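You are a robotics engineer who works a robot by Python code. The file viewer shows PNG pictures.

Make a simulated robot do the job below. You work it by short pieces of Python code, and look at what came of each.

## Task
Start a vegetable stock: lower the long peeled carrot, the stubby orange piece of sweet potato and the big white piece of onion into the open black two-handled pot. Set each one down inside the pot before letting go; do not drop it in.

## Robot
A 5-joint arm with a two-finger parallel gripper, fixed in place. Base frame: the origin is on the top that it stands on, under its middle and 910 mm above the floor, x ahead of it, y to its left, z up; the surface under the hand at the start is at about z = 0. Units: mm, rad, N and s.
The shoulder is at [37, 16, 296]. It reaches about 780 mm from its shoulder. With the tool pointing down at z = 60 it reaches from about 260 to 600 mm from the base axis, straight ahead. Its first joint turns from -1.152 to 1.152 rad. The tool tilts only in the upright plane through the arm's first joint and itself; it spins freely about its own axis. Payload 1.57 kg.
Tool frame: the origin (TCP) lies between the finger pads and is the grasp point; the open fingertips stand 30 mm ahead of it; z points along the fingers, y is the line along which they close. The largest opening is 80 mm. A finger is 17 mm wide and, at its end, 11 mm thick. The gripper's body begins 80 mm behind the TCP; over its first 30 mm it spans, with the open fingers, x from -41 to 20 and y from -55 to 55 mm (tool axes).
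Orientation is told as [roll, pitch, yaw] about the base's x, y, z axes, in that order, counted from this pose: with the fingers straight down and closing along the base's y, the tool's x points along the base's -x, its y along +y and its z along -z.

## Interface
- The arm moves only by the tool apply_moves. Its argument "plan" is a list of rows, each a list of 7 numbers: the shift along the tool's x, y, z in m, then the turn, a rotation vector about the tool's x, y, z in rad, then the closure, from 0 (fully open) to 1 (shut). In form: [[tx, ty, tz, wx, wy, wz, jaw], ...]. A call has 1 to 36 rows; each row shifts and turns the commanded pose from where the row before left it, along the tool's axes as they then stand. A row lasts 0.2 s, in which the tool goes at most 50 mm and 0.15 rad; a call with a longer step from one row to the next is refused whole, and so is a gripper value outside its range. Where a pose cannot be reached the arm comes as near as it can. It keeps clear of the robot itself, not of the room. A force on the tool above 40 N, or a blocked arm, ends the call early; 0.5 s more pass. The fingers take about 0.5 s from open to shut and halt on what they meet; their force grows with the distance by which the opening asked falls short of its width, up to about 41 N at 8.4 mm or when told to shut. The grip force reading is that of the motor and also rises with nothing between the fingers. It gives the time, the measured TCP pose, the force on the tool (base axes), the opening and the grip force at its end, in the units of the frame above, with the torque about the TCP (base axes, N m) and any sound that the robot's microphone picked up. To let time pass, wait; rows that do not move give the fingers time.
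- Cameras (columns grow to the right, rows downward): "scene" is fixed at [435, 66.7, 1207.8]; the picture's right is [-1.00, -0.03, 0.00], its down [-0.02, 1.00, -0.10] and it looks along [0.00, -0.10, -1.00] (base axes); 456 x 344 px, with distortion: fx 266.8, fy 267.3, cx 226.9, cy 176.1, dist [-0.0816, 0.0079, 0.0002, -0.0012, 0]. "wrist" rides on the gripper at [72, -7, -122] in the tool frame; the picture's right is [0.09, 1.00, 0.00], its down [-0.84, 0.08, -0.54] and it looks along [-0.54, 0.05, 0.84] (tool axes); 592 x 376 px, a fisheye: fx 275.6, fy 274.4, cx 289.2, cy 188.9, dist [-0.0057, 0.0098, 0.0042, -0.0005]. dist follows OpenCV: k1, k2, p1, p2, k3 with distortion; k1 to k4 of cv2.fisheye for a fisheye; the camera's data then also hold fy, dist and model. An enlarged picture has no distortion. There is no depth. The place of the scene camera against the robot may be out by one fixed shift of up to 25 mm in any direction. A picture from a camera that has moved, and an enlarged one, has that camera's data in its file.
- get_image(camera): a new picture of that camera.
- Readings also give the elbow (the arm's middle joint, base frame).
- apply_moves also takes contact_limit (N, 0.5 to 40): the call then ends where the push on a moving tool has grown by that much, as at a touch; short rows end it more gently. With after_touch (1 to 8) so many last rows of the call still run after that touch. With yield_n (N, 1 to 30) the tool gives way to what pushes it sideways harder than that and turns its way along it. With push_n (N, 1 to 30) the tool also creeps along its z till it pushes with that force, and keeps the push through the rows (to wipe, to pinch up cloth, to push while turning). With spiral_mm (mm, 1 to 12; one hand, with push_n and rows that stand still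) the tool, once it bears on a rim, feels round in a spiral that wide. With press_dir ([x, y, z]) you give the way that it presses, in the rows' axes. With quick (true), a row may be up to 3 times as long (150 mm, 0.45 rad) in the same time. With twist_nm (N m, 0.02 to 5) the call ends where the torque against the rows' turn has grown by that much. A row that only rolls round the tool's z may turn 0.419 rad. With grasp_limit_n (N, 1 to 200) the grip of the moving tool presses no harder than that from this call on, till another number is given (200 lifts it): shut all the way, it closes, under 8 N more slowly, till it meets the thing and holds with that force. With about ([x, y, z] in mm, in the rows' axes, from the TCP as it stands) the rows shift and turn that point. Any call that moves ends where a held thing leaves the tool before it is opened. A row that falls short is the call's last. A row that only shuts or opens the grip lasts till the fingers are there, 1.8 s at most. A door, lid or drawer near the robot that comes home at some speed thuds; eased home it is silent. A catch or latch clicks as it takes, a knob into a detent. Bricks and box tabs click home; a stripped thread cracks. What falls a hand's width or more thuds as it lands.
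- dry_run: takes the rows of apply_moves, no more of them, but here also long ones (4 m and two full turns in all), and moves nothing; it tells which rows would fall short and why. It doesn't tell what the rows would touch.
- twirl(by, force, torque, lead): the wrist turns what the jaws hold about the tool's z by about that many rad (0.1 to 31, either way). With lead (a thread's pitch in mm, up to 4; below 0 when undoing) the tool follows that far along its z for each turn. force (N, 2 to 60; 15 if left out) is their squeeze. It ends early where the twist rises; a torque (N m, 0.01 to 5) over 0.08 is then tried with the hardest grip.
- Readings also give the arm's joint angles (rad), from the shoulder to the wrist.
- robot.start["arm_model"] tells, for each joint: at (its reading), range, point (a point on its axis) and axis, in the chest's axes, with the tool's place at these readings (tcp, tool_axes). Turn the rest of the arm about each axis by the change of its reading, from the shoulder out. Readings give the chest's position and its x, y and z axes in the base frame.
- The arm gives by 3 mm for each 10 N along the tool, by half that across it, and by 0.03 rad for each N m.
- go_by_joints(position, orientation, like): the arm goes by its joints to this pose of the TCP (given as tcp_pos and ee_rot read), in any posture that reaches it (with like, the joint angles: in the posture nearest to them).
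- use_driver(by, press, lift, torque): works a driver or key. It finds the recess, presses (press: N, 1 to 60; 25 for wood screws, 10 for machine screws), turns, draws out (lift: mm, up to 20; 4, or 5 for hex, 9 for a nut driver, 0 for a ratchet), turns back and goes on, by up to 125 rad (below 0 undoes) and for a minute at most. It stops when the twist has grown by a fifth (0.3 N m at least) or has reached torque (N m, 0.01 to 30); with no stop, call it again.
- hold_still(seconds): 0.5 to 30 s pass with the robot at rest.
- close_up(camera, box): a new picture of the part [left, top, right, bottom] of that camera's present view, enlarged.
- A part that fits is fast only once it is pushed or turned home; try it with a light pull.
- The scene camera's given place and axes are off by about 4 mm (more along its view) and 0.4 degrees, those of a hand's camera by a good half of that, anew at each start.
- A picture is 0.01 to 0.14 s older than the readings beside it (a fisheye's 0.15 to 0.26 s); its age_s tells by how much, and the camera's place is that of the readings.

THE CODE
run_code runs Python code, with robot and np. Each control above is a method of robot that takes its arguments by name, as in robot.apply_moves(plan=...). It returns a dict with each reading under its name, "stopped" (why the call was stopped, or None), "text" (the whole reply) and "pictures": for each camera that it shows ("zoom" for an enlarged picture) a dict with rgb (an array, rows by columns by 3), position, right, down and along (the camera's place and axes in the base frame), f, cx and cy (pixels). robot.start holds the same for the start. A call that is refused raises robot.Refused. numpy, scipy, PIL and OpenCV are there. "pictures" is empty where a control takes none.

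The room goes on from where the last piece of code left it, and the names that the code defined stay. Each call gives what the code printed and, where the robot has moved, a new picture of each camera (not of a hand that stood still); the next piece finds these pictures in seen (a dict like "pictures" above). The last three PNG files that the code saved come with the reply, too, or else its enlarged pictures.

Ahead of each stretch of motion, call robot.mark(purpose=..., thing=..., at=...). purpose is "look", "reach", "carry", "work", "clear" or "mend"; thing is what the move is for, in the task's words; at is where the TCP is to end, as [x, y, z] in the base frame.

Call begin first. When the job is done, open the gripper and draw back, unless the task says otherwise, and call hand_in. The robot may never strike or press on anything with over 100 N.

Request:
begin()

```text
The code runs in /workdir/runs/start0.
clock: 0.0
tcp_pos: [309.7, 130.4, 334.1]
ee_rot: [-0.001, 0.001, -0.001]
ft_force: [-0.5, -0.1, 0.6]
moment: [0.01, 0.0, 0.01]
width: 80.3
grasp_force: 0.1
joint angles: [-0.398, -0.122, 0.0, 1.789, 0.0, 1.475, 0.398]
elbow: [30.2, 16.1, 554.5]
chest position: [0.0, -0.1, 296.9]
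chest axes: [[1.0, -0.0002, 0.0], [0.0002, 1.0, 0.0], [0.0, 0.0, 1.0]]
at 0 s; pictures: scene, wrist
```

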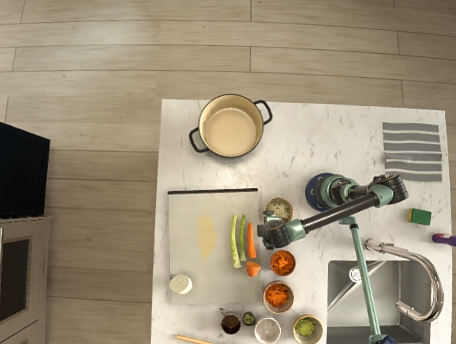

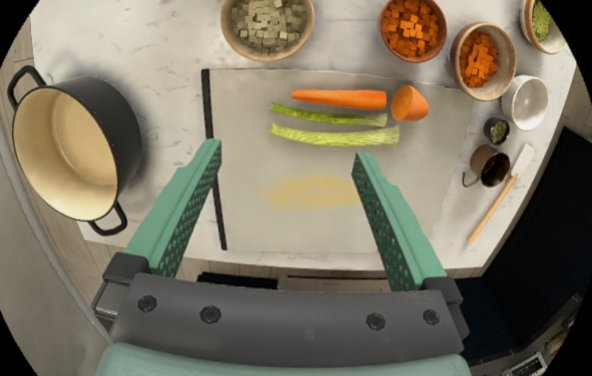

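```python
import numpy as np, cv2
from PIL import Image
print(robot.start.keys())
print(robot.start['arm_model'])
for k,p in robot.start['pictures'].items():
    print(k,{a:b for a,b in p.items() if a!='rgb'})
def save(p,n): Image.fromarray(p['rgb']).save(n)
z1=robot.close_up(camera='scene',box=[160,190,310,320])['pictures']['zoom']; save(z1,'z1.png')
z2=robot.close_up(camera='scene',box=[180,80,290,170])['pictures']['zoom']; save(z2,'z2.png')
z3=robot.close_up(camera='wrist',box=[250,50,450,180])['pictures']['zoom']; save(z3,'z3.png')
for z in (z1,z2,z3): print({a:b for a,b in z.items() if a!='rgb'}, z['rgb'].shape)
```

```text
dict_keys(['stopped', 'text', 'clock', 'tcp_pos', 'ee_rot', 'ft_force', 'moment', 'width', 'grasp_force', 'joint angles', 'elbow', 'chest position', 'chest axes', 'pictures', 'arm_model'])
{'at': [-0.39863, -0.12217, 0.0, 1.78896, -0.00017, 1.47463, 0.39881], 'range': [[-1.11701, 1.11701], [-1.46608, 2.05949], [0.0, 0.0], [0.03491, 2.56563], [0.0, 0.0], [-1.8675, 2.16421], [-3.00197, 3.00197]], 'point': [[0.0, 0.0, -106.0], [36.9, 15.5, 0.0], [28.2, 11.9, 76.7], [29.8, 12.5, 258.6], [120.6, 50.8, 273.1], [309.3, 130.3, 253.3], [309.3, 130.3, 193.3]], 'axis': [[0.0, 0.0, -1.0], [-0.3882, 0.9216, 0.0], [0.0, 0.0, 0.0], [-0.3882, 0.9216, 0.0], [0.0, 0.0, 0.0], [-0.3882, 0.9216, 0.0], [0.0001, 0.0, -1.0]], 'slides': [False, False, False, False, False, False, False], 'tcp': [309.3, 130.3, 38.3], 'tool_axes': [[-1.0, 0.0001, -0.0001], [0.0001, 1.0, 0.0], [0.0001, 0.0, -1.0]]}
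scene {'position': array([ 435. ,   66.7, 1207.8]), 'right': array([-0.9997, -0.025 ,  0.    ]), 'down': array([-0.0249,  0.9951, -0.0955]), 'along': array([ 0.0024, -0.0955, -0.9954]), 'f': 266.8, 'cx': 226.9, 'cy': 176.1, 'fy': 267.3, 'dist': array([-0.0816,  0.0079,  0.0002, -0.0012,  0.    ]), 'model': 'radial', 'age_s': 0.029}
wrist {'position': array([237.3, 123.3, 455.2]), 'right': array([-9.240e-02,  9.957e-01,  3.000e-04]), 'down': array([0.8371, 0.0774, 0.5416]), 'along': array([ 0.5392,  0.0503, -0.8406]), 'f': 275.6, 'cx': 289.2, 'cy': 188.9, 'fy': 274.4, 'dist': array([-0.0057,  0.0098,  0.0042, -0.0005]), 'model': 'fisheye', 'age_s': 0.161}
{'position': array([ 435. ,   66.7, 1207.8]), 'right': array([-0.9997, -0.025 ,  0.    ]), 'down': array([-0.0249,  0.9951, -0.0955]), 'along': array([ 0.0024, -0.0955, -0.9954]), 'f': 687.5, 'cx': 205.5, 'cy': -35.9, 'age_s': 0.029} (347, 456, 3)
{'position': array([ 435. ,   66.7, 1207.8]), 'right': array([-0.9997, -0.025 ,  0.    ]), 'down': array([-0.0249,  0.9951, -0.0955]), 'along': array([ 0.0024, -0.0955, -0.9954]), 'f': 1012.3, 'cx': 196.1, 'cy': 370.0, 'age_s': 0.029} (347, 456, 3)
{'position': array([237.3, 123.3, 455.2]), 'right': array([-9.240e-02,  9.957e-01,  3.000e-04]), 'down': array([0.8371, 0.0774, 0.5416]), 'along': array([ 0.5392,  0.0503, -0.8406]), 'f': 663.4, 'cx': 104.1, 'cy': 518.2, 'age_s': 0.161} (592, 592, 3)
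at 0 s; pictures: z1.png, z2.png, z3.png
```

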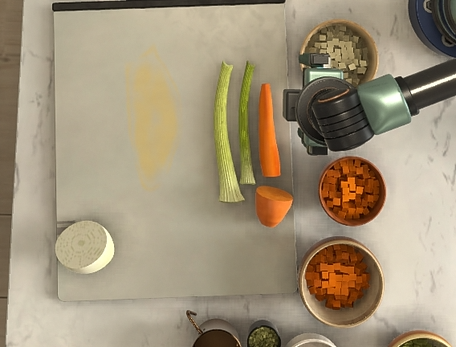

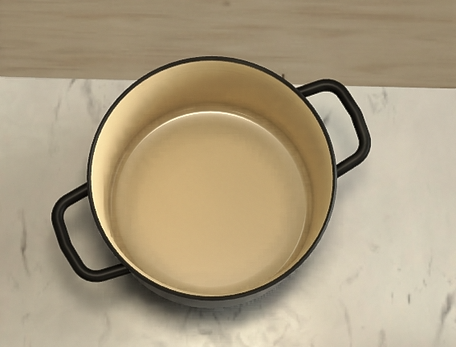

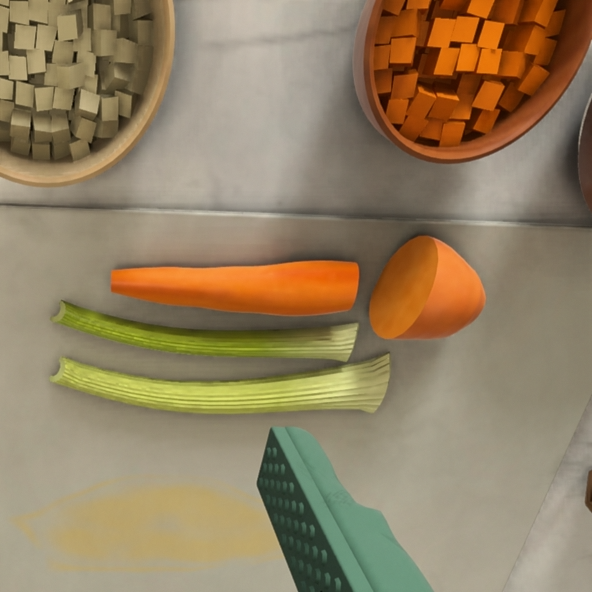

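```python
def zoom(cam,box,name,s=2):
    z=robot.close_up(camera=cam,box=box)['pictures']['zoom']
    im=Image.fromarray(z['rgb']); im=im.resize((int(im.width*s),int(im.height*s)),Image.BICUBIC); im.save(name)
    z['s']=s
    return z
za=zoom('scene',[222,208,298,284],'za.png')
zb=zoom('scene',[150,260,226,317],'zb.png')
zc=zoom('wrist',[0,50,190,250],'zc.png',1.5)
for z in (za,zb,zc): print({a:b for a,b in z.items() if a!='rgb'}, z['rgb'].shape)
```

```text
{'position': array([ 435. ,   66.7, 1207.8]), 'right': array([-0.9997, -0.025 ,  0.    ]), 'down': array([-0.0249,  0.9951, -0.0955]), 'along': array([ 0.0024, -0.0955, -0.9954]), 'f': 1185.5, 'cx': 77.5, 'cy': -141.6, 'age_s': 0.029, 's': 2} (347, 456, 3)
{'position': array([ 435. ,   66.7, 1207.8]), 'right': array([-0.9997, -0.025 ,  0.    ]), 'down': array([-0.0249,  0.9951, -0.0955]), 'along': array([ 0.0024, -0.0955, -0.9954]), 'f': 1532.3, 'cx': 457.3, 'cy': -485.1, 'age_s': 0.029, 's': 2} (347, 456, 3)
{'position': array([237.3, 123.3, 455.2]), 'right': array([-9.240e-02,  9.957e-01,  3.000e-04]), 'down': array([0.8371, 0.0774, 0.5416]), 'along': array([ 0.5392,  0.0503, -0.8406]), 'f': 235.3, 'cx': 504.5, 'cy': 504.5, 'age_s': 0.161, 's': 1.5} (592, 592, 3)
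at 0 s; pictures: za.png, zb.png, zc.png
```

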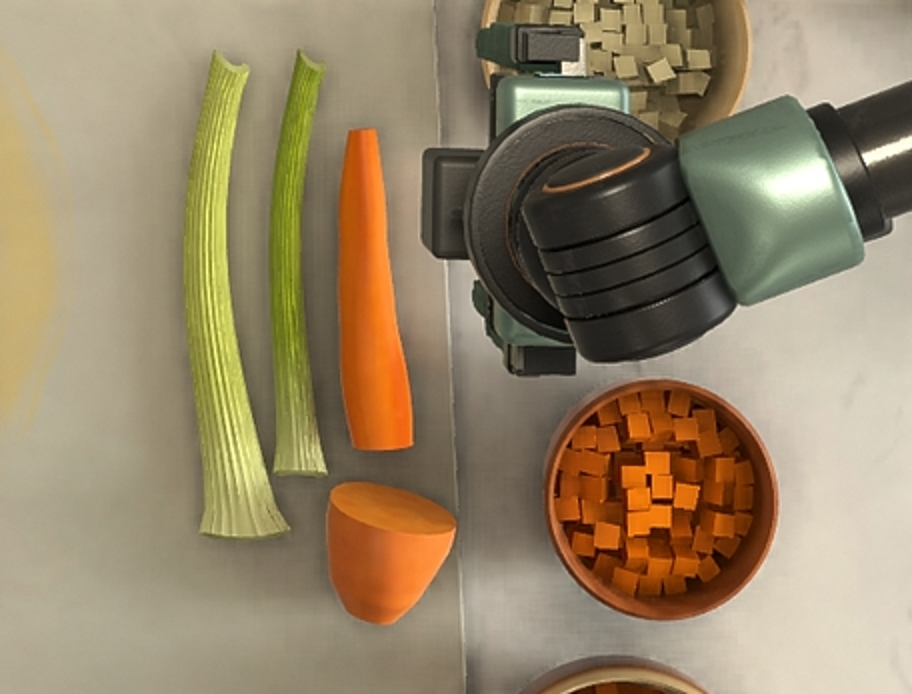

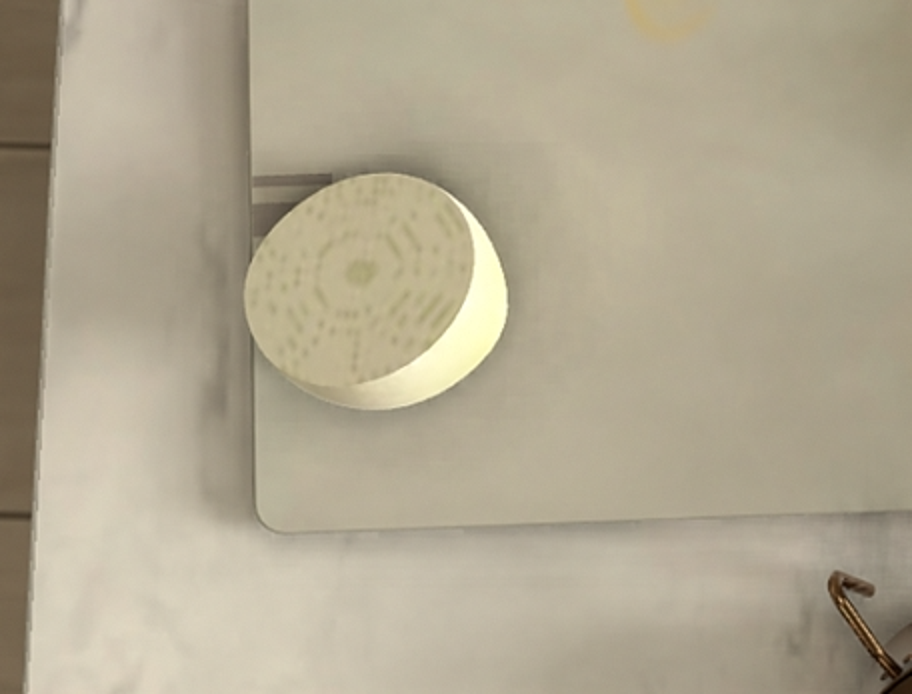

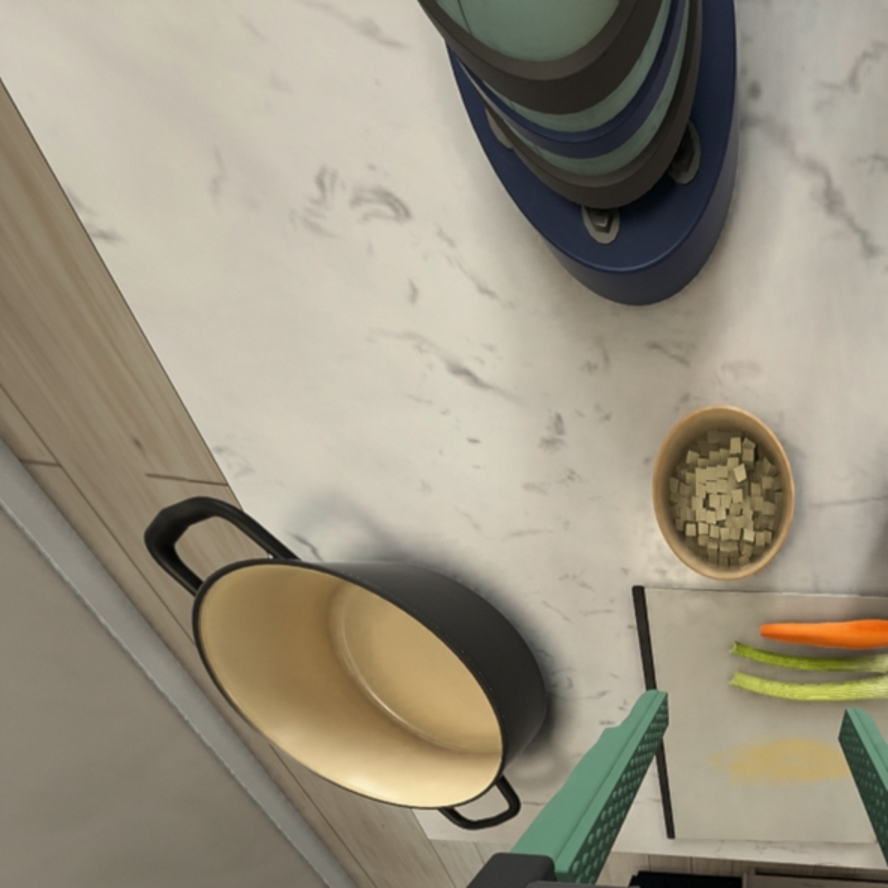

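```python
def ray(p,u,v,s=None):
    s=p.get('s',1) if s is None else s
    u=(u+0.5)/s-0.5; v=(v+0.5)/s-0.5
    K=np.array([[p['f'],0,p['cx']],[0,p.get('fy',p['f']),p['cy']],[0,0,1.]])
    pt=np.array([[[u,v]]],float)
    if p.get('model')=='fisheye': x,y=cv2.fisheye.undistortPoints(pt,K,np.array(p['dist'],float))[0,0]
    elif p.get('model')=='radial': x,y=cv2.undistortPoints(pt,K,np.array(p['dist'],float))[0,0]
    else: x,y=(u-p['cx'])/p['f'],(v-p['cy'])/p['f']
    d=x*np.array(p['right'])+y*np.array(p['down'])+np.array(p['along'])
    return np.array(p['position'],float),d/np.linalg.norm(d)
def onz(p,u,v,z,s=None):
    o,d=ray(p,u,v,s); return o+d*(z-o[2])/d[2]
def tri(*rays):
    A=np.zeros((3,3));b=np.zeros(3)
    for o,d in rays:
        M=np.eye(3)-np.outer(d,d);A+=M;b+=M@o
    X=np.linalg.solve(A,b)
    return X,[np.linalg.norm(np.cross(X-o,d)) for o,d in rays]
def proj(p,X,s=None):
    s=p.get('s',1) if s is None else s
    X=np.atleast_2d(X)-np.array(p['position'])
    c=np.stack([X@p['right'],X@p['down'],X@p['along']],1)
    K=np.array([[p['f'],0,p['cx']],[0,p.get('fy',p['f']),p['cy']],[0,0,1.]])
    if p.get('model')=='fisheye': uv=cv2.fisheye.projectPoints(c[None],np.zeros(3),np.zeros(3),K,np.array(p['dist'],float))[0][0]
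    elif p.get('model')=='radial': uv=cv2.projectPoints(c,np.zeros(3),np.zeros(3),K,np.array(p['dist'],float))[0][:,0]
    else: uv=c[:,:2]/c[:,2:]*p['f']+[p['cx'],p['cy']]
    return (uv+0.5)*s-0.5
np.set_printoptions(precision=1,suppress=True)
S0=robot.start['pictures']['scene'];W0=robot.start['pictures']['wrist']
pairs={'carrot thin':((za,361,129),(z3,111,281)),'carrot thick':((za,382,448),(z3,358,286)),'sp tip':((za,385,622),(z3,485,295)),
'cel1 a':((za,327,475),(z3,358,323)),'cel1 b':((za,274,472),(z3,348,361)),'cel2 a':((za,290,529),(z3,390,353)),'cel2 b':((za,201,533),(z3,374,413)),
'cel1 c':((za,325,67),(z3,62,300)),'cel1 d':((za,299,50),(z3,52,320)),'cel2 c':((za,248,66),(z3,62,357)),'cel2 d':((za,216,50),(z3,51,379)),
'board near':((z1,284,1),(zc,638,587)),'board far':((z1,53,6),(zc,671,837)),
}
for k,(a,b) in pairs.items():
    print(k,tri(ray(*a),ray(*b)),'| z=10',onz(*a,10),onz(*b,10))
print('onion',onz(zb,360,272,50),onz(zb,245,300,40),onz(zb,508,300,30),onz(zb,380,173,40),onz(zb,380,409,30))
for u,v in [(88,180),(336,175),(212,56),(212,300)]: print(onz(z2,u,v,120))
```

```text
carrot thin (array([332.5, 144.5,  48.4]), [np.float64(8.30661868082554), np.float64(8.306618680825627)]) | z=10 [330.2 155.6  10. ] [340.2 137.5  10. ]
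carrot thick (array([322.6, 301.6,  19.9]), [np.float64(8.143109339586227), np.float64(8.143109339586221)]) | z=10 [317.2 310.7  10. ] [328.4 298.   10. ]
sp tip (array([320.5, 386.9,  14. ]), [np.float64(7.85518546858769), np.float64(7.85518546858774)]) | z=10 [314.4 393.8  10. ] [326.3 382.7  10. ]
cel1 a (array([348.8, 316.4,   5.4]), [np.float64(10.003386923948668), np.float64(10.003386923948748)]) | z=10 [344.1 324.4  10. ] [352.  305.2  10. ]
cel1 b (array([374.6, 315. ,  10.2]), [np.float64(9.362705484282046), np.float64(9.362705484282158)]) | z=10 [370.2 323.6  10. ] [378.3 306.2  10. ]
cel2 a (array([366.7, 343.3,   7. ]), [np.float64(9.287697324755602), np.float64(9.287697324755696)]) | z=10 [361.8 350.7  10. ] [370.1 333.3  10. ]
cel2 b (array([410.2, 344.7,  11.6]), [np.float64(9.595587906989186), np.float64(9.595587906989257)]) | z=10 [405.5 353.7  10. ] [414.6 336.3  10. ]
cel1 c (array([348.9, 115.8,  41.7]), [np.float64(8.325320253468838), np.float64(8.325320253468856)]) | z=10 [348.7 125.4  10. ] [355.2 106.5  10. ]
cel1 d (array([361.9, 109.1,  40.1]), [np.float64(7.16776204774761), np.float64(7.167762047747561)]) | z=10 [361.9 117.3  10. ] [368.9 100.6  10. ]
cel2 c (array([386.7, 117.1,  35. ]), [np.float64(7.6889818321657835), np.float64(7.688981832165792)]) | z=10 [387.2 125.9  10. ] [393.8 108.8  10. ]
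cel2 d (array([402.5, 110.2,  34.4]), [np.float64(7.230474306585743), np.float64(7.230474306585707)]) | z=10 [403.4 118.3  10. ] [410.4 102.   10. ]
board near (array([301.2,  11. ,  57.8]), [np.float64(5.477532951237056), np.float64(5.4775329512371025)]) | z=10 [299.6  12.9  10. ] [304.9  -7.1  10. ]
board far (array([697.7,  24.3,  17.5]), [np.float64(7.841859442107806), np.float64(7.84185944210779)]) | z=10 [701.3  31.6  10. ] [703.3  14.9  10. ]
onion [629.1 416.3  50. ] [672.7 430.3  40. ] [577.1 431.   30. ] [624.9 383.7  40. ] [623.  471.1  30. ]
[ 561.7 -244.5  120. ]
[ 289.2 -256.9  120. ]
[ 428.7 -389.   120. ]
[ 422.3 -114.5  120. ]
at 0 s; pictures: none, as the robot has not moved
```

```python
zo=zoom('scene',[161,269,201,299],'zo.png')
zs=zoom('wrist',[350,65,440,140],'zs.png',1.5)
zp=zoom('scene',[185,88,277,162],'zp.png',2)
for z in (zo,zs,zp): print({a:b for a,b in z.items() if a!='rgb'}, z['rgb'].shape)
```

```text
{'position': array([ 435. ,   66.7, 1207.8]), 'right': array([-1., -0.,  0.]), 'down': array([-0. ,  1. , -0.1]), 'along': array([ 0. , -0.1, -1. ]), 'f': 2922.7, 'cx': 739.6, 'cy': -1026.5, 'age_s': 0.029, 's': 2} (347, 456, 3)
{'position': array([237.3, 123.3, 455.2]), 'right': array([-0.1,  1. ,  0. ]), 'down': array([0.8, 0.1, 0.5]), 'along': array([ 0.5,  0.1, -0.8]), 'f': 1361.0, 'cx': -309.2, 'cy': 792.3, 'age_s': 0.161, 's': 1.5} (592, 592, 3)
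{'position': array([ 435. ,   66.7, 1207.8]), 'right': array([-1., -0.,  0.]), 'down': array([-0. ,  1. , -0.1]), 'along': array([ 0. , -0.1, -1. ]), 'f': 1234.7, 'cx': 208.2, 'cy': 411.9, 'age_s': 0.029, 's': 2} (347, 456, 3)
at 0 s; pictures: zo.png, zs.png, zp.png
```

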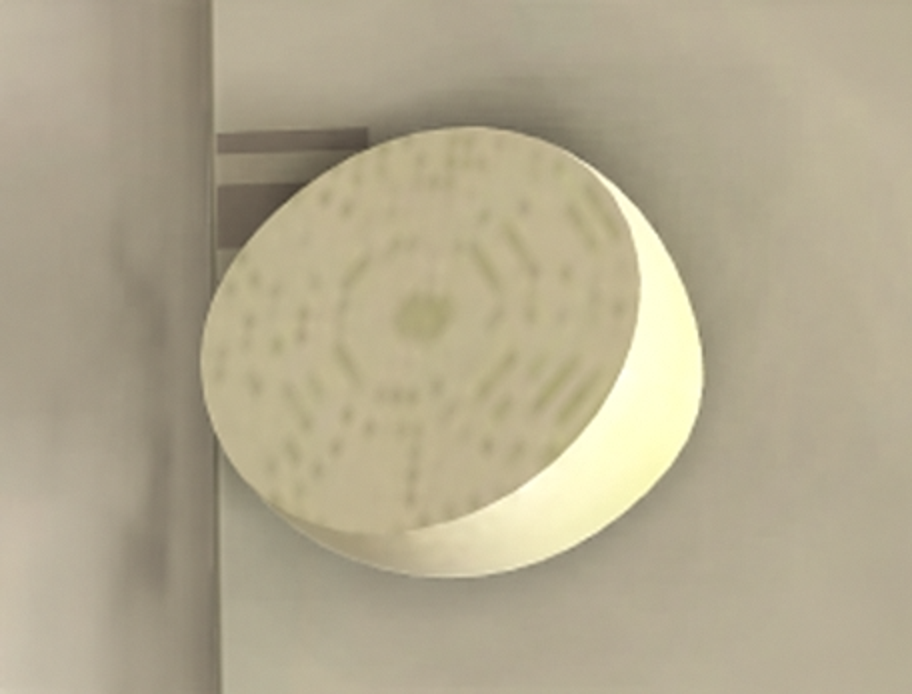

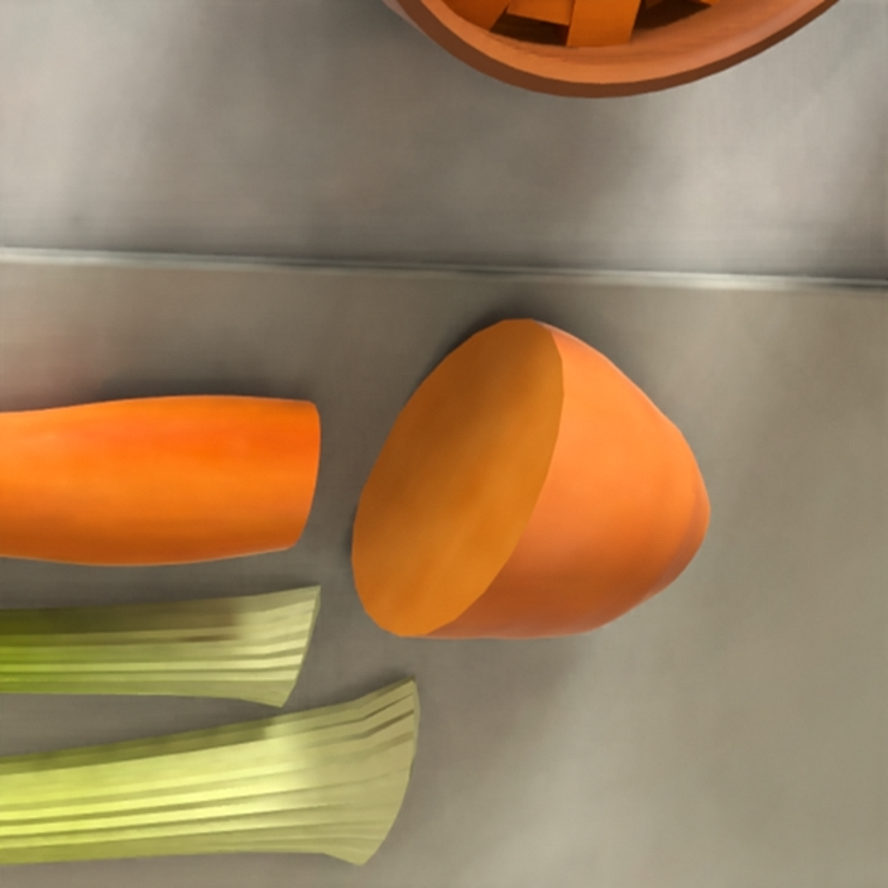

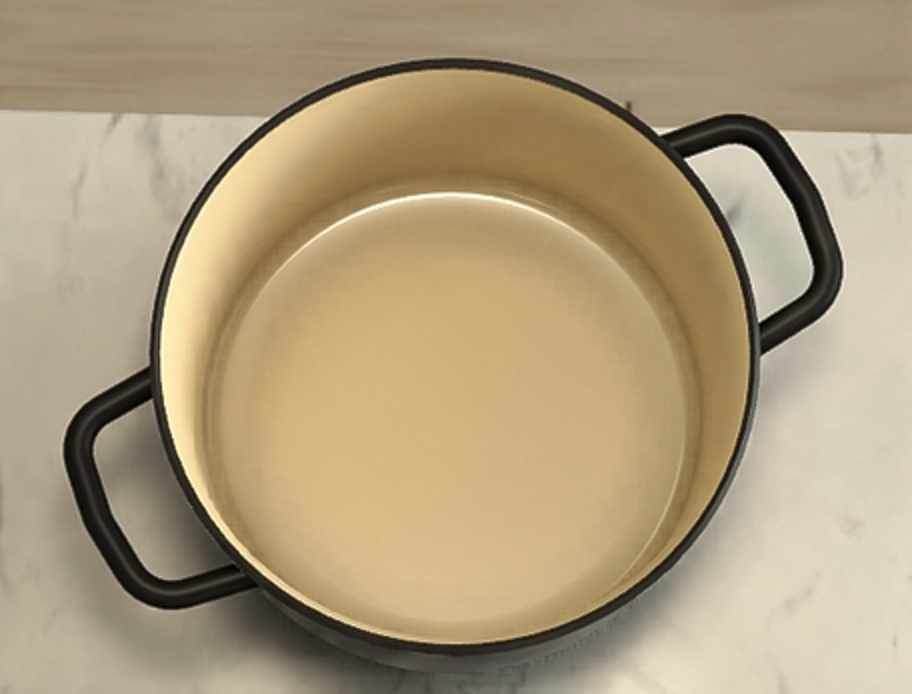

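```python
from scipy.optimize import least_squares
from scipy.spatial.transform import Rotation as Rot
np.set_printoptions(precision=2,suppress=True)
def sh(p,d):
    q=dict(p);q['position']=np.array(p['position'])+d;return q
def circ_res(c,n,r,obs):
    out=[]
    for p,pts in obs:
        for u,v in pts:
            o,d=ray(p,u,v);X=o+d*((c-o)@n)/(d@n);out.append(np.linalg.norm(X-c)-r)
    return out
rim_s=[(460,58),(300,97),(200,195),(150,345),(185,505),(300,617),(450,655),(620,603),(725,485),(760,345),(720,207),(600,92)]
rim_w=[(192,620),(205,578),(250,559),(330,572),(420,620),(480,685),(505,750),(490,790),(430,808),(350,791),(270,745),(210,675)]
for dz in (-15,0,15):
    D=np.array([9,-17+dz*-0.2,dz])
    f=lambda x:circ_res(x[:3],np.array([0,0,1.]),x[3],[(sh(zp,D),rim_s),(zc,rim_w)])
    r=least_squares(f,[430,-260,120,135]);print(dz,r.x,np.std(r.fun))
D=np.array([9,-17,0.])
floor=[(450,193),(300,245),(218,400),(685,420),(620,560),(560,215),(450,622)]
f=lambda x:circ_res(np.array([x[0],x[1],8]),np.array([0,0,1.]),x[2],[(sh(zp,D),floor)])
r=least_squares(f,[430,-260,100]);print('floor',r.x,np.std(r.fun))
on=[(470,126),(370,146),(280,198),(220,275),(201,360),(222,450),(280,510),(370,534),(470,513),(560,455),(620,375),(640,285),(620,200),(560,148)]
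def nrm(a,b): 
    n=np.array([a,b,1.]);return n/np.linalg.norm(n)
for ini in ((0.3,-0.9),(-0.7,0.3)):
    f=lambda x:circ_res(np.array([x[0],x[1],45]),nrm(x[2],x[3]),x[4],[(sh(zo,D),on)])
    r=least_squares(f,[640,400,*ini,45]);print('onion',r.x,nrm(*r.x[2:4]),np.std(r.fun))
sp_w=[(520,319),(470,340),(410,400),(370,470),(352,545),(365,610),(405,636),(460,615),(515,545),(555,450),(563,385),(550,330)]
sp_s=[(329,497),(340,485),(365,482),(410,490),(445,508),(456,524),(440,534),(400,534),(360,522),(335,507)]
f=lambda x:circ_res(x[:3],nrm(x[3],x[4]),x[5],[(sh(za,D),sp_s),(zs,sp_w)])
r=least_squares(f,[320,320,35,-.3,-3,30]);print('sp',r.x,nrm(*r.x[3:5]),np.std(r.fun))
```

```text
-15 [ 432.55 -262.72  123.    135.21] 2.950286022978526
0 [ 434.22 -270.77  116.98  137.64] 1.7126704078110897
15 [ 435.9  -278.82  110.95  140.09] 1.3264021537183044
floor [ 434.63 -273.86  112.33] 2.7919867554874296
onion [639.01 401.96   0.17  -1.13  42.67] [ 0.11 -0.75  0.66] 0.3507887664219716
onion [638.47 403.27  -0.42   0.31  42.67] [-0.37  0.27  0.89] 0.34274601745605476
sp [323.24 317.96  29.47  -1.1   -6.89  30.59] [-0.16 -0.98  0.14] 0.9741990853929966
at 0 s; pictures: none, as the robot has not moved
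```

```python
R0=np.diag([-1.,1,-1])
def Rof(e): return Rot.from_euler('xyz',e).as_matrix()@R0
def Rz(a): return Rot.from_euler('z',a).as_matrix()
def Ry(a): return Rot.from_euler('y',a).as_matrix()
# state: x,y,z,tilt(outward),spin (yaw-az when upright),opening
def pose(s):
    az=np.arctan2(s[1],s[0]); return np.array(s[:3],float),Rz(az)@Ry(-s[3])@Rz(s[4])@R0
def state(r):
    p=np.array(r['tcp_pos'],float);R=Rof(r['ee_rot']);az=np.arctan2(p[1],p[0])
    M=Rz(-az)@R@R0; t=np.arctan2(-M[0,2],M[2,2]); N=Ry(t)@M
    return np.array([*p,t,np.arctan2(N[1,0],N[0,0]),cur_open])
cur=robot.start;cur_open=80.
from scipy.interpolate import PchipInterpolator
def plan_rows(way,vmax=42,wmax=0.13,blend=40,ease=2.0,start=None):
    s0=state(cur) if start is None else np.array(start,float)
    W=np.array([s0]+[list(w) for w in way],float)
    # polyline with rounded corners
    pts=[W[0]]
    for i in range(1,len(W)-1):
        a,b,c=W[i-1],W[i],W[i+1]
        la,lc=np.linalg.norm((b-a)[:3]),np.linalg.norm((c-b)[:3])
        bl=blend[i-1] if hasattr(blend,'__len__') else blend
        A=b+(a-b)*min(0.5 if i>1 else 0.9,bl/max(la,1e-6));C=b+(c-b)*min(0.5 if i<len(W)-2 else 0.9,bl/max(lc,1e-6))
        pts+=list(np.linspace(pts[-1],A,60)[1:])
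        pts+=[(1-t)**2*A+2*t*(1-t)*b+t*t*C for t in np.linspace(0,1,40)[1:]]
    pts+=list(np.linspace(pts[-1],W[-1],60)[1:]);pts=np.array(pts)
    P=[pose(s) for s in pts]
    dt=[max(np.linalg.norm(P[i+1][0]-P[i][0])/vmax,Rot.from_matrix(P[i][1].T@P[i+1][1]).magnitude()/wmax,1e-6) for i in range(len(P)-1)]
    T=np.r_[0,np.cumsum(dt)];L=T[-1]
    n=max(2,int(np.ceil(L+ease)))
    tt=(np.arange(n)+0.5);v=np.minimum(1,np.minimum(tt,n-tt)/max(ease,1e-6));u=np.r_[0,np.cumsum(v)];u=u/u[-1]*L
    S=np.stack([np.interp(u,T,pts[:,k]) for k in range(6)],1)
    rows=[];p,R=pose(S[0])
    for s in S[1:]:
        p2,R2=pose(s)
        rows.append([*(R.T@(p2-p)/1000),*Rot.from_matrix(R.T@R2).as_rotvec(),float(np.clip(1-s[5]/80,0,1))]);p,R=p2,R2
    return [[float(x) for x in r] for r in rows],S
def show(r):
    print({k:r.get(k) for k in ('stopped','clock','tcp_pos','ee_rot','ft_force','moment','width','grasp_force','joint angles')})
def go(way,kw={},**k):
    global cur,cur_open
    rows,S=plan_rows(way,**k)
    r=robot.apply_moves(plan=rows,**kw);cur=r;cur_open=S[-1][5];print(len(rows),'rows');print(r['text']);return r
def up(x,y,z,yaw,o): return [x,y,z,0,yaw-np.arctan2(y,x),o]
way=[up(332,228,135,np.radians(94),42)]
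rows,S=plan_rows(way);print(len(rows),robot.dry_run(plan=rows)['text'])
robot.mark(purpose='reach',thing='long peeled carrot',at=[332,228,38])
r=go(way)
```

```text
15 every row is in reach
15 rows
clock: 3.5
tcp_pos: [331.9, 229.8, 135.8]
ee_rot: [0.0, 0.0, 1.643]
ft_force: [-0.6, 0.4, 0.5]
moment: [0.02, 0.02, 0.03]
width: 42.2
grasp_force: 0.1
joint angles: [-0.604, 0.374, 0.0, 1.895, 0.0, 0.871, -1.038]
elbow: [129.8, 88.3, 528.5]
joints allow a turn about the tool's z of: [4.014, -1.92]
chest position: [0.0, -0.1, 296.9]
chest axes: [[1.0, 0.0, 0.0], [0.0, 1.0, 0.0], [0.0, 0.0, 1.0]]
at 4 s; pictures: scene, wrist
```

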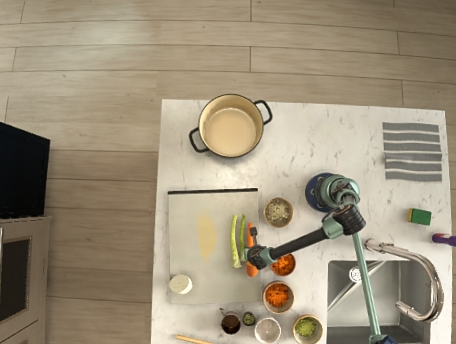

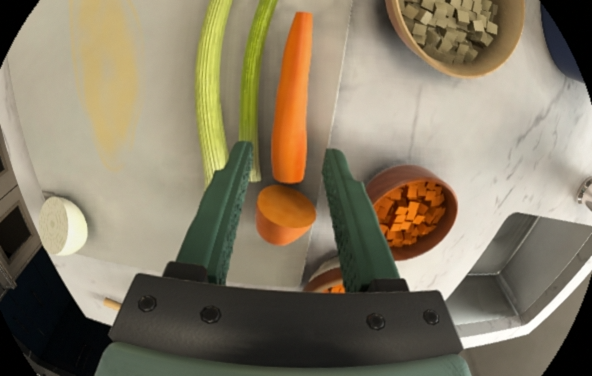

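```python
W1=seen['wrist']
w1a=zoom('wrist',[190,0,390,200],'w1a.png',1.5)
w1b=zoom('wrist',[25,185,105,265],'w1b.png',1.5)
w1c=zoom('wrist',[230,145,340,255],'w1c.png',1.5)
for z in (w1a,w1b,w1c): print({a:b for a,b in z.items() if a!='rgb'}, z['rgb'].shape)
```

```text
{'position': array([344.7, 156.8, 256.6]), 'right': array([-0.99, -0.16,  0.  ]), 'down': array([-0.14,  0.83,  0.54]), 'along': array([-0.09,  0.54, -0.84]), 'f': 644.9, 'cx': 293.2, 'cy': 563.1, 'age_s': 0.174, 's': 1.5} (592, 592, 3)
{'position': array([344.7, 156.8, 256.6]), 'right': array([-0.99, -0.16,  0.  ]), 'down': array([-0.14,  0.83,  0.54]), 'along': array([-0.09,  0.54, -0.84]), 'f': 875.8, 'cx': 1283.4, 'cy': 119.3, 'age_s': 0.174, 's': 1.5} (592, 592, 3)
{'position': array([344.7, 156.8, 256.6]), 'right': array([-0.99, -0.16,  0.  ]), 'down': array([-0.14,  0.83,  0.54]), 'along': array([-0.09,  0.54, -0.84]), 'f': 1430.0, 'cx': 319.2, 'cy': 234.5, 'age_s': 0.174, 's': 1.5} (592, 592, 3)
at 4 s; pictures: w1a.png, w1b.png, w1c.png
```

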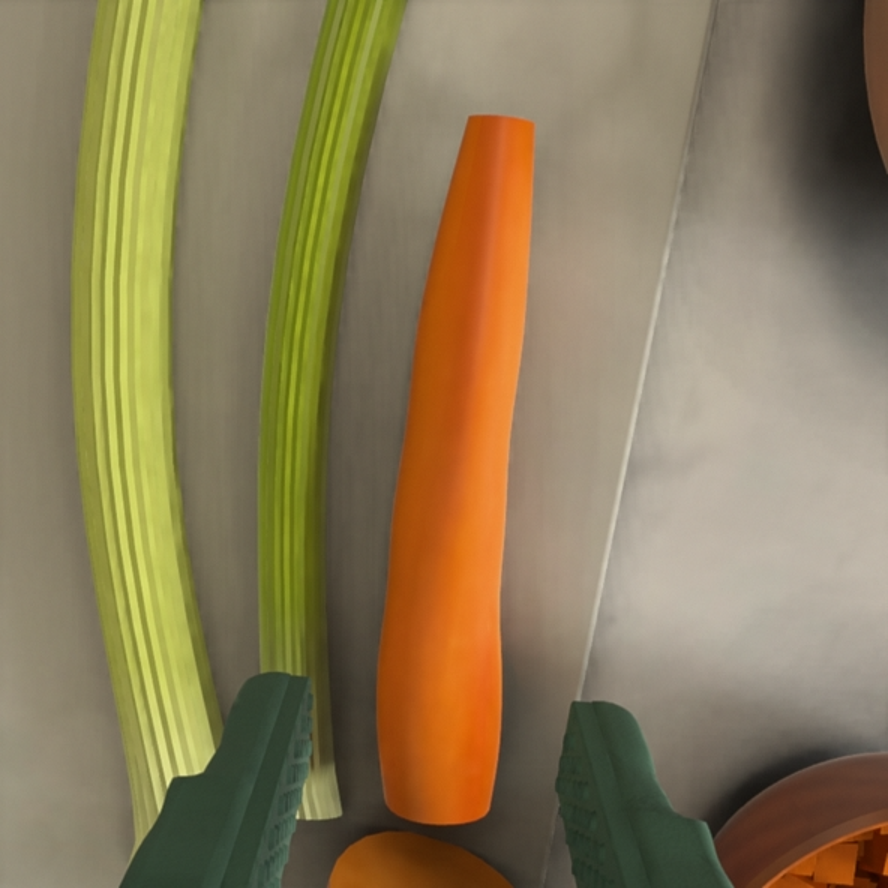

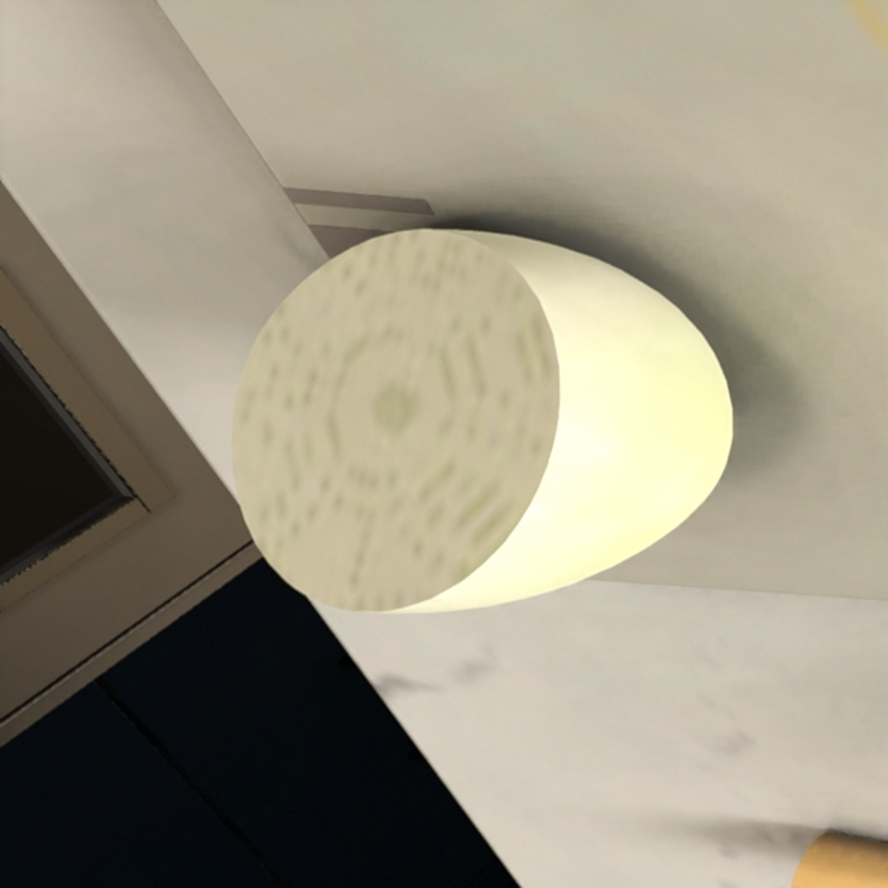

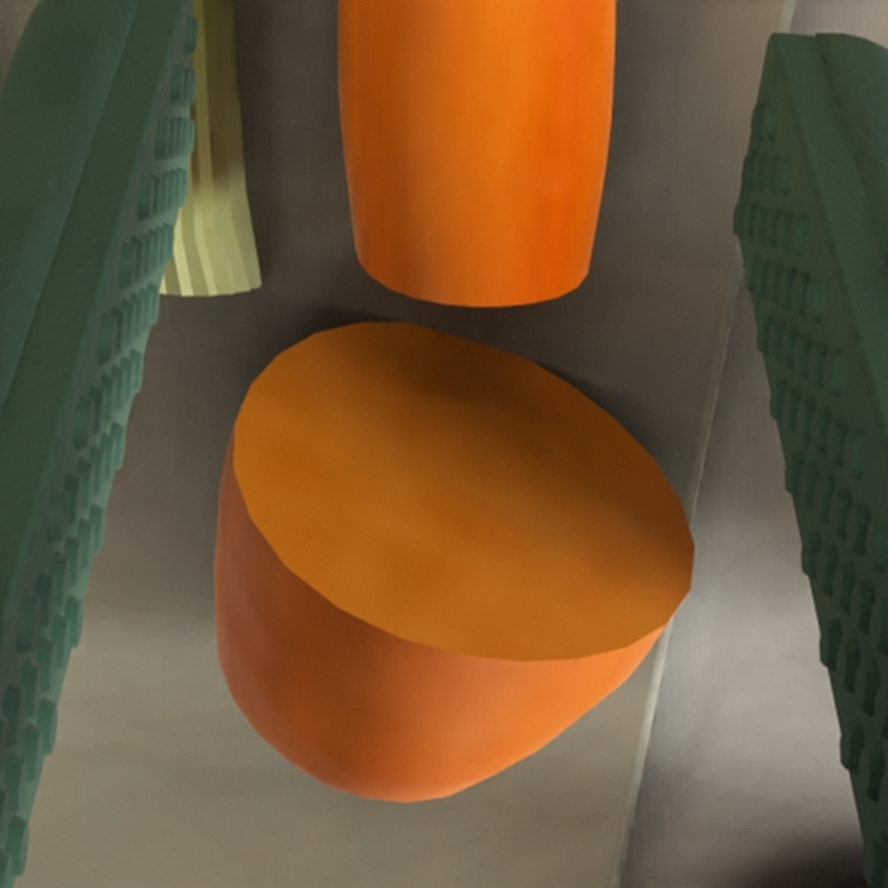

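```python
print('thin',tri(ray(z3,111,281),ray(w1a,501,118)))
print('thick -x corner',tri(ray(zs,316,403),ray(w1c,588,275)))
print('thick +x corner',tri(ray(zs,295,547),ray(w1c,360,262)))
print('celery corner',tri(ray(zs,320,587),ray(w1c,261,287)))
# board edge: height at which both views agree
for z in (-5,0,5,10,15):
    a,b=onz(zs,0,250,z),onz(zs,887,281,z)
    for uv in ((790,10),(700,450),(620,850)):
        c=onz(w1c,*uv,z);print(z,c,c[0]-np.interp(c[1],[a[1],b[1]],[a[0],b[0]]))
for v,(c0,c1,k0,k1) in {400:(260,330,409,515),500:(258,326,394,506),600:(259,326,385,500),700:(260,329,376,502)}.items():
    print(v,onz(w1a,c0,v,12),onz(w1a,c1,v,12),onz(w1a,k0,v,18),onz(w1a,k1,v,18))
print('onion centre',tri(ray(sh(zo,D),422,317),ray(w1b,395,408)))
print('mark corner',tri(ray(sh(zo,D),368,127),ray(w1b,427,199)),tri(ray(sh(zo,D),217,133),ray(w1b,285,188)))
p,R=np.array(cur['tcp_pos']),Rof(cur['ee_rot'])
for y in (-21.1,21.1,-32.1,32.1):
    print(y,proj(w1a,[p+R@[8.5,y,30],p+R@[-8.5,y,30]]).ravel())
```

```text
thin (array([336.07, 137.81,  26.15]), [np.float64(0.9004519995223642), np.float64(0.9004519995223282)])
thick -x corner (array([310.13, 283.78,  36.2 ]), [np.float64(0.4336005345958237), np.float64(0.4336005345958452)])
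thick +x corner (array([337.54, 287.51,  35.47]), [np.float64(0.2327678298308428), np.float64(0.23276782983090138)])
celery corner (array([348.86, 301.07,  21.55]), [np.float64(0.1701387387153333), np.float64(0.17013873871528382)])
-5 [285.36 263.86  -5.  ] -5.896034416196869
-5 [281.57 335.23  -5.  ] -5.357632555899272
-5 [276.79 419.33  -5.  ] -5.572076264413852
0 [286.49 261.82   0.  ] -4.207074680720609
0 [282.77 331.82   0.  ] -3.6789633758568243
0 [278.09 414.32   0.  ] -3.784537226225268
5 [287.62 259.77   5.  ] -2.518114945244463
5 [283.98 328.41   5.  ] -2.00029419581449
5 [279.39 409.3    5.  ] -1.9969981880366845
10 [288.76 257.73  10.  ] -0.8291552097682597
10 [285.19 325.    10.  ] -0.32162501577209923
10 [280.69 404.28  10.  ] -0.20945914984815772
15 [289.89 255.68  15.  ] 0.8598045257079434
15 [286.39 321.59  15.  ] 1.3570441642702917
15 [281.98 399.26  15.  ] 1.578079888340426
400 [380.05 198.1   12.  ] [364.02 195.45  12.  ] [345.91 191.6   18.  ] [322.23 187.69  18.  ]
500 [379.11 220.7   12.  ] [362.7  217.99  12.  ] [346.25 213.85  18.  ] [319.87 209.51  18.  ]
600 [377.3  245.76  12.  ] [360.2  242.95  12.  ] [345.14 238.41  18.  ] [316.5 233.7  18. ]
700 [375.27 273.88  12.  ] [356.59 270.8   12.  ] [343.89 265.96  18.  ] [310.61 260.48  18.  ]
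onion centre (array([638.17, 401.61,  45.48]), [np.float64(0.9191003768050867), np.float64(0.9191003768051397)])
mark corner (array([657.39, 377.42,   5.03]), [np.float64(0.828100473755437), np.float64(0.828100473755417)]) (array([687.45, 379.15,   5.41]), [np.float64(0.7251924870599767), np.float64(0.7251924870599069)])
-21.1 [322.39 675.55 319.93 765.41]
21.1 [572.77 696.79 557.01 784.42]
-32.1 [256.04 669.92 257.16 760.38]
32.1 [636.97 702.23 617.86 789.3 ]
at 4 s; pictures: none, as the robot has not moved
```

```python
yw=np.radians(94.5)
robot.mark(purpose='reach',thing='long peeled carrot',at=[330,227,44])
r=go([up(330,227,95,yw,35),up(330,227,44,yw,35)],vmax=22,blend=10)
def grip(o,lim=None,n=1):
    global cur,cur_open
    kw={} if lim is None else {'grasp_limit_n':lim}
    r=robot.apply_moves(plan=[[0,0,0,0,0,0,1-o/80]]*n,**kw);cur=r;cur_open=o;print(r['text']);return r
if r['stopped'] is None and np.linalg.norm(r['ft_force'])<3:
    r=grip(0,18)
```

```text
7 rows
clock: 5.4
tcp_pos: [330.1, 225.0, 43.3]
ee_rot: [0.005, -0.001, 1.652]
ft_force: [-0.1, 0.2, -0.6]
moment: [-0.02, -0.03, 0.01]
width: 36.1
grasp_force: 0.1
joint angles: [-0.6, 0.613, 0.0, 1.922, 0.0, 0.609, -1.051]
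elbow: [173.1, 116.9, 494.5]
joints allow a turn about the tool's z of: [4.014, -1.92]
chest position: [0.0, -0.1, 296.9]
chest axes: [[1.0, 0.0, 0.0], [0.0, 1.0, 0.0], [0.0, 0.0, 1.0]]
clock: 6.3
tcp_pos: [330.1, 225.1, 43.4]
ee_rot: [0.005, -0.001, 1.652]
ft_force: [1.1, -0.8, -0.5]
mean force: [0.32, 0.03, 0.01]
moment: [-0.01, 0.02, 0.01]
width: 27.6
grasp_force: 15.6
joint angles: [-0.6, 0.613, 0.0, 1.92, 0.0, 0.609, -1.051]
elbow: [173.1, 116.9, 494.5]
joints allow a turn about the tool's z of: [4.014, -1.92]
chest position: [0.0, -0.1, 296.9]
chest axes: [[1.0, 0.0, 0.0], [0.0, 1.0, 0.0], [0.0, 0.0, 1.0]]
at 6 s; pictures: scene, wrist
```

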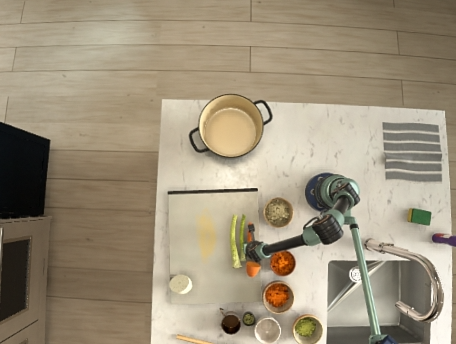

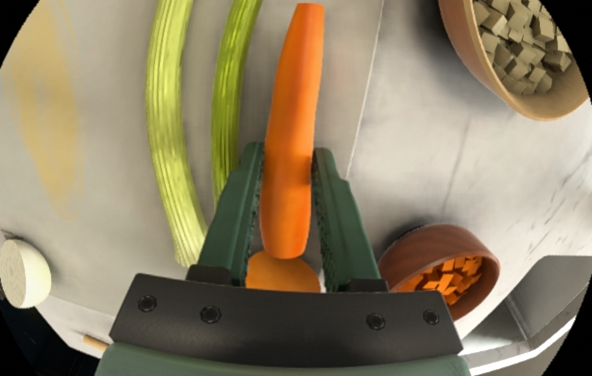

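```python
W2=seen['wrist']
w2b=zoom('wrist',[0,230,80,315],'w2b.png',1.5)
print({a:b for a,b in w2b.items() if a!='rgb'})
```

```text
{'position': array([343.2, 154.4, 164.9]), 'right': array([-0.99, -0.17,  0.  ]), 'down': array([-0.14,  0.83,  0.54]), 'along': array([-0.09,  0.53, -0.84]), 'f': 302.7, 'cx': 649.0, 'cy': -57.3, 'age_s': 0.161, 's': 1.5}
at 6 s; pictures: w2b.png
```

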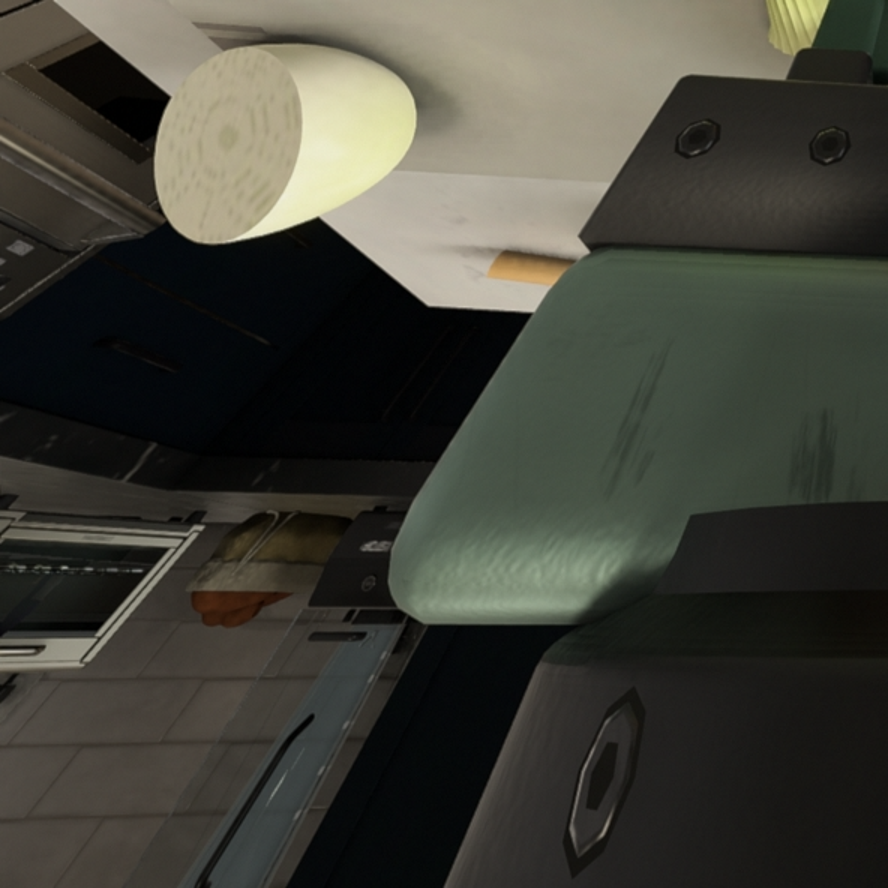

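```python
on1=[(425,229),(360,243),(290,293),(247,360),(232,440),(243,520),(285,582),(360,610),(440,592),(505,535),(548,455),(560,380),(543,305),(495,248)]
on2=[(245,46),(205,63),(172,100),(155,160),(165,215),(205,244),(250,229),(285,182),(302,120),(292,75),(272,53)]
def basis(n):
    a=np.cross([0,0,1.],n);a/=np.linalg.norm(a);return a,np.cross(n,a)
def ell_res(x,obs):
    c=x[:3];n=nrm(x[3],x[4]);a,b=basis(n);out=[]
    for p,pts in obs:
        for u,v in pts:
            o,d=ray(p,u,v);X=o+d*((c-o)@n)/(d@n)-c;th=np.arctan2(X@b,X@a)
            out.append(np.linalg.norm(X)-(x[5]+x[6]*np.cos(2*th)+x[7]*np.sin(2*th)))
    return out
print(tri(ray(w1b,395,408),ray(w2b,228,136)))
f=lambda x:ell_res(x,[(sh(zo,D+[x[8],x[9],0]),on),(w1b,on1),(sh(w2b,x[10:13]),on2)])+list(x[8:10]/4)+list(x[10:13]/1.)
r=least_squares(f,[640,400,45,.17,-1.13,43,0,0,0,0,0,0,0]);print(r.x,nrm(*r.x[3:5]),np.std(r.fun));xo=r.x
sil0=[(600,170),(650,225),(685,290),(703,370),(692,430),(650,487),(590,533),(520,567),(450,577),(380,568),(320,545)]
sil1=[(480,232),(550,244),(620,270),(680,312),(720,365),(733,420),(722,475),(680,523),(610,567),(530,597),(450,611)]
sil2=[(300,44),(350,52),(390,71),(410,95),(416,120),(407,152),(375,183),(325,214),(270,234)]
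views=[(sh(zo,D+[xo[8],xo[9],0]),sil0),(w1b,sil1),(sh(w2b,xo[10:13]),sil2)]
c=xo[:3];n=nrm(*xo[3:5]);a,b=basis(n)
# each silhouette ray: smallest radius about the axis as function of depth
import matplotlib
```

```text
(array([631.09, 396.47,  50.48]), [np.float64(0.2995722597447772), np.float64(0.2995722597448527)])
[635.71 401.18  48.27   0.43  -0.91  42.7    1.66  -2.9   -3.12   0.05
  -0.5   -0.26  -1.39] [ 0.3  -0.64  0.71] 0.5005465895695203
Traceback (most recent call last):
  File "code11", line 22, in <module>
    import matplotlib
ModuleNotFoundError: No module named 'matplotlib'
at 6 s; pictures: none, as the robot has not moved
```

```python
from scipy.spatial import ConvexHull
def body(x,y,nt=72,nd=30):
    c=x[:3];n=nrm(x[3],x[4]);a,b=basis(n)
    d0,T,ka,kb,pw=y
    th=np.linspace(0,2*np.pi,nt,endpoint=False);rr=x[5]+x[6]*np.cos(2*th)+x[7]*np.sin(2*th)
    H=T-d0;P=[]
    for d in T*np.sin(np.linspace(0,np.pi/2,nd)):
        s=max(0,1-abs((d-d0)/H)**pw)**(1/pw)/(1-abs(d0/H)**pw)**(1/pw)
        P.append(c-n*d+d*(ka*a+kb*b)+s*(np.outer(rr*np.cos(th),a)+np.outer(rr*np.sin(th),b)))
    return np.concatenate(P)
def sil_res(P,views):
    out=[]
    for p,pts in views:
        o=np.array(p['position']);w=P.mean(0)-o;L=np.linalg.norm(w);w/=L;e1,e2=basis(w)
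        q=P-o;q=np.stack([q@e1,q@e2],1)/(q@w)[:,None]*L;E=ConvexHull(q).equations
        for u,v in pts:
            d=ray(p,u,v)[1];g=np.array([d@e1,d@e2])/(d@w)*L;out.append((E[:,:2]@g+E[:,2]).max())
    return out
def ff(z):
    x=z[:13];y=z[13:]
    V=[(sh(zo,D+[x[8],x[9],0]),sil0),(w1b,sil1),(sh(w2b,x[10:13]),sil2)]
    return f(x)+sil_res(body(x,y),V)+[y[2]*3,y[3]*3,(y[4]-2)*1]
r=least_squares(ff,np.r_[xo,0,50,0,0,2],diff_step=None,x_scale=[1,1,1,.02,.02,1,1,1,1,1,1,1,1,1,1,.02,.02,.05]);print(r.x,nrm(*r.x[3:5]),np.std(r.fun))
print(r.fun)
ON=body(r.x[:13],r.x[13:]);print(ON.min(0),ON.max(0));zon=r.x
def overlay(p,P,name):
    im=np.array(Image.fromarray(p['rgb']).resize((int(p['rgb'].shape[1]*p.get('s',1)),int(p['rgb'].shape[0]*p.get('s',1))),Image.BICUBIC))
    for u,v in proj(p,P): cv2.circle(im,(int(round(u)),int(round(v))),1,(255,0,0),-1)
    Image.fromarray(im).save(name)
overlay(w1b,ON[::2],'o1.png');overlay(sh(zo,D+[zon[8],zon[9],0]),ON[::2],'o0.png')
for ang in range(0,180,15):
    d=np.array([np.cos(np.radians(ang)),np.sin(np.radians(ang)),0]);print(ang,np.ptp(ON@d).round(1))
```

```text
[635.88 401.24  48.11   0.43  -0.91  42.73   1.7   -2.86  -3.02  -0.07
  -0.46  -0.32  -1.52   8.    49.82  -0.19   0.1    2.  ] [ 0.3  -0.64  0.71] 0.5057853390236136
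[ 0.22 -0.11  0.89  1.08 -0.38 -0.92 -0.06  0.62  0.19  0.12  0.39 -0.1
  0.26 -0.07 -0.43 -0.75  0.13  0.67 -0.6  -0.46  0.11 -0.2  -0.16 -0.27
  0.06  0.22  0.13  0.35 -0.33 -1.06  0.6  -0.22  0.12  0.31  0.14 -0.81
  0.12  0.07  0.09 -0.76 -0.02 -0.46 -0.32 -1.52  0.19 -0.76 -0.73  0.86
  1.27 -0.32 -1.14 -0.06  0.48  0.51  0.32 -0.19  0.23  0.28 -0.2  -0.38
 -0.05  0.75 -0.05 -0.69 -0.38 -0.11  0.01  0.25  0.03 -0.52 -0.23  0.71
 -0.41 -0.02  0.3  -0.56  0.3   0.  ]
[582.67 370.94   2.99] [679.59 446.67  77.46]
0 96.9
15 95.1
30 90.9
45 86.0
60 81.7
75 77.8
90 75.7
105 77.0
120 81.3
135 86.8
150 92.1
165 95.8
at 6 s; pictures: o1.png, o0.png
```

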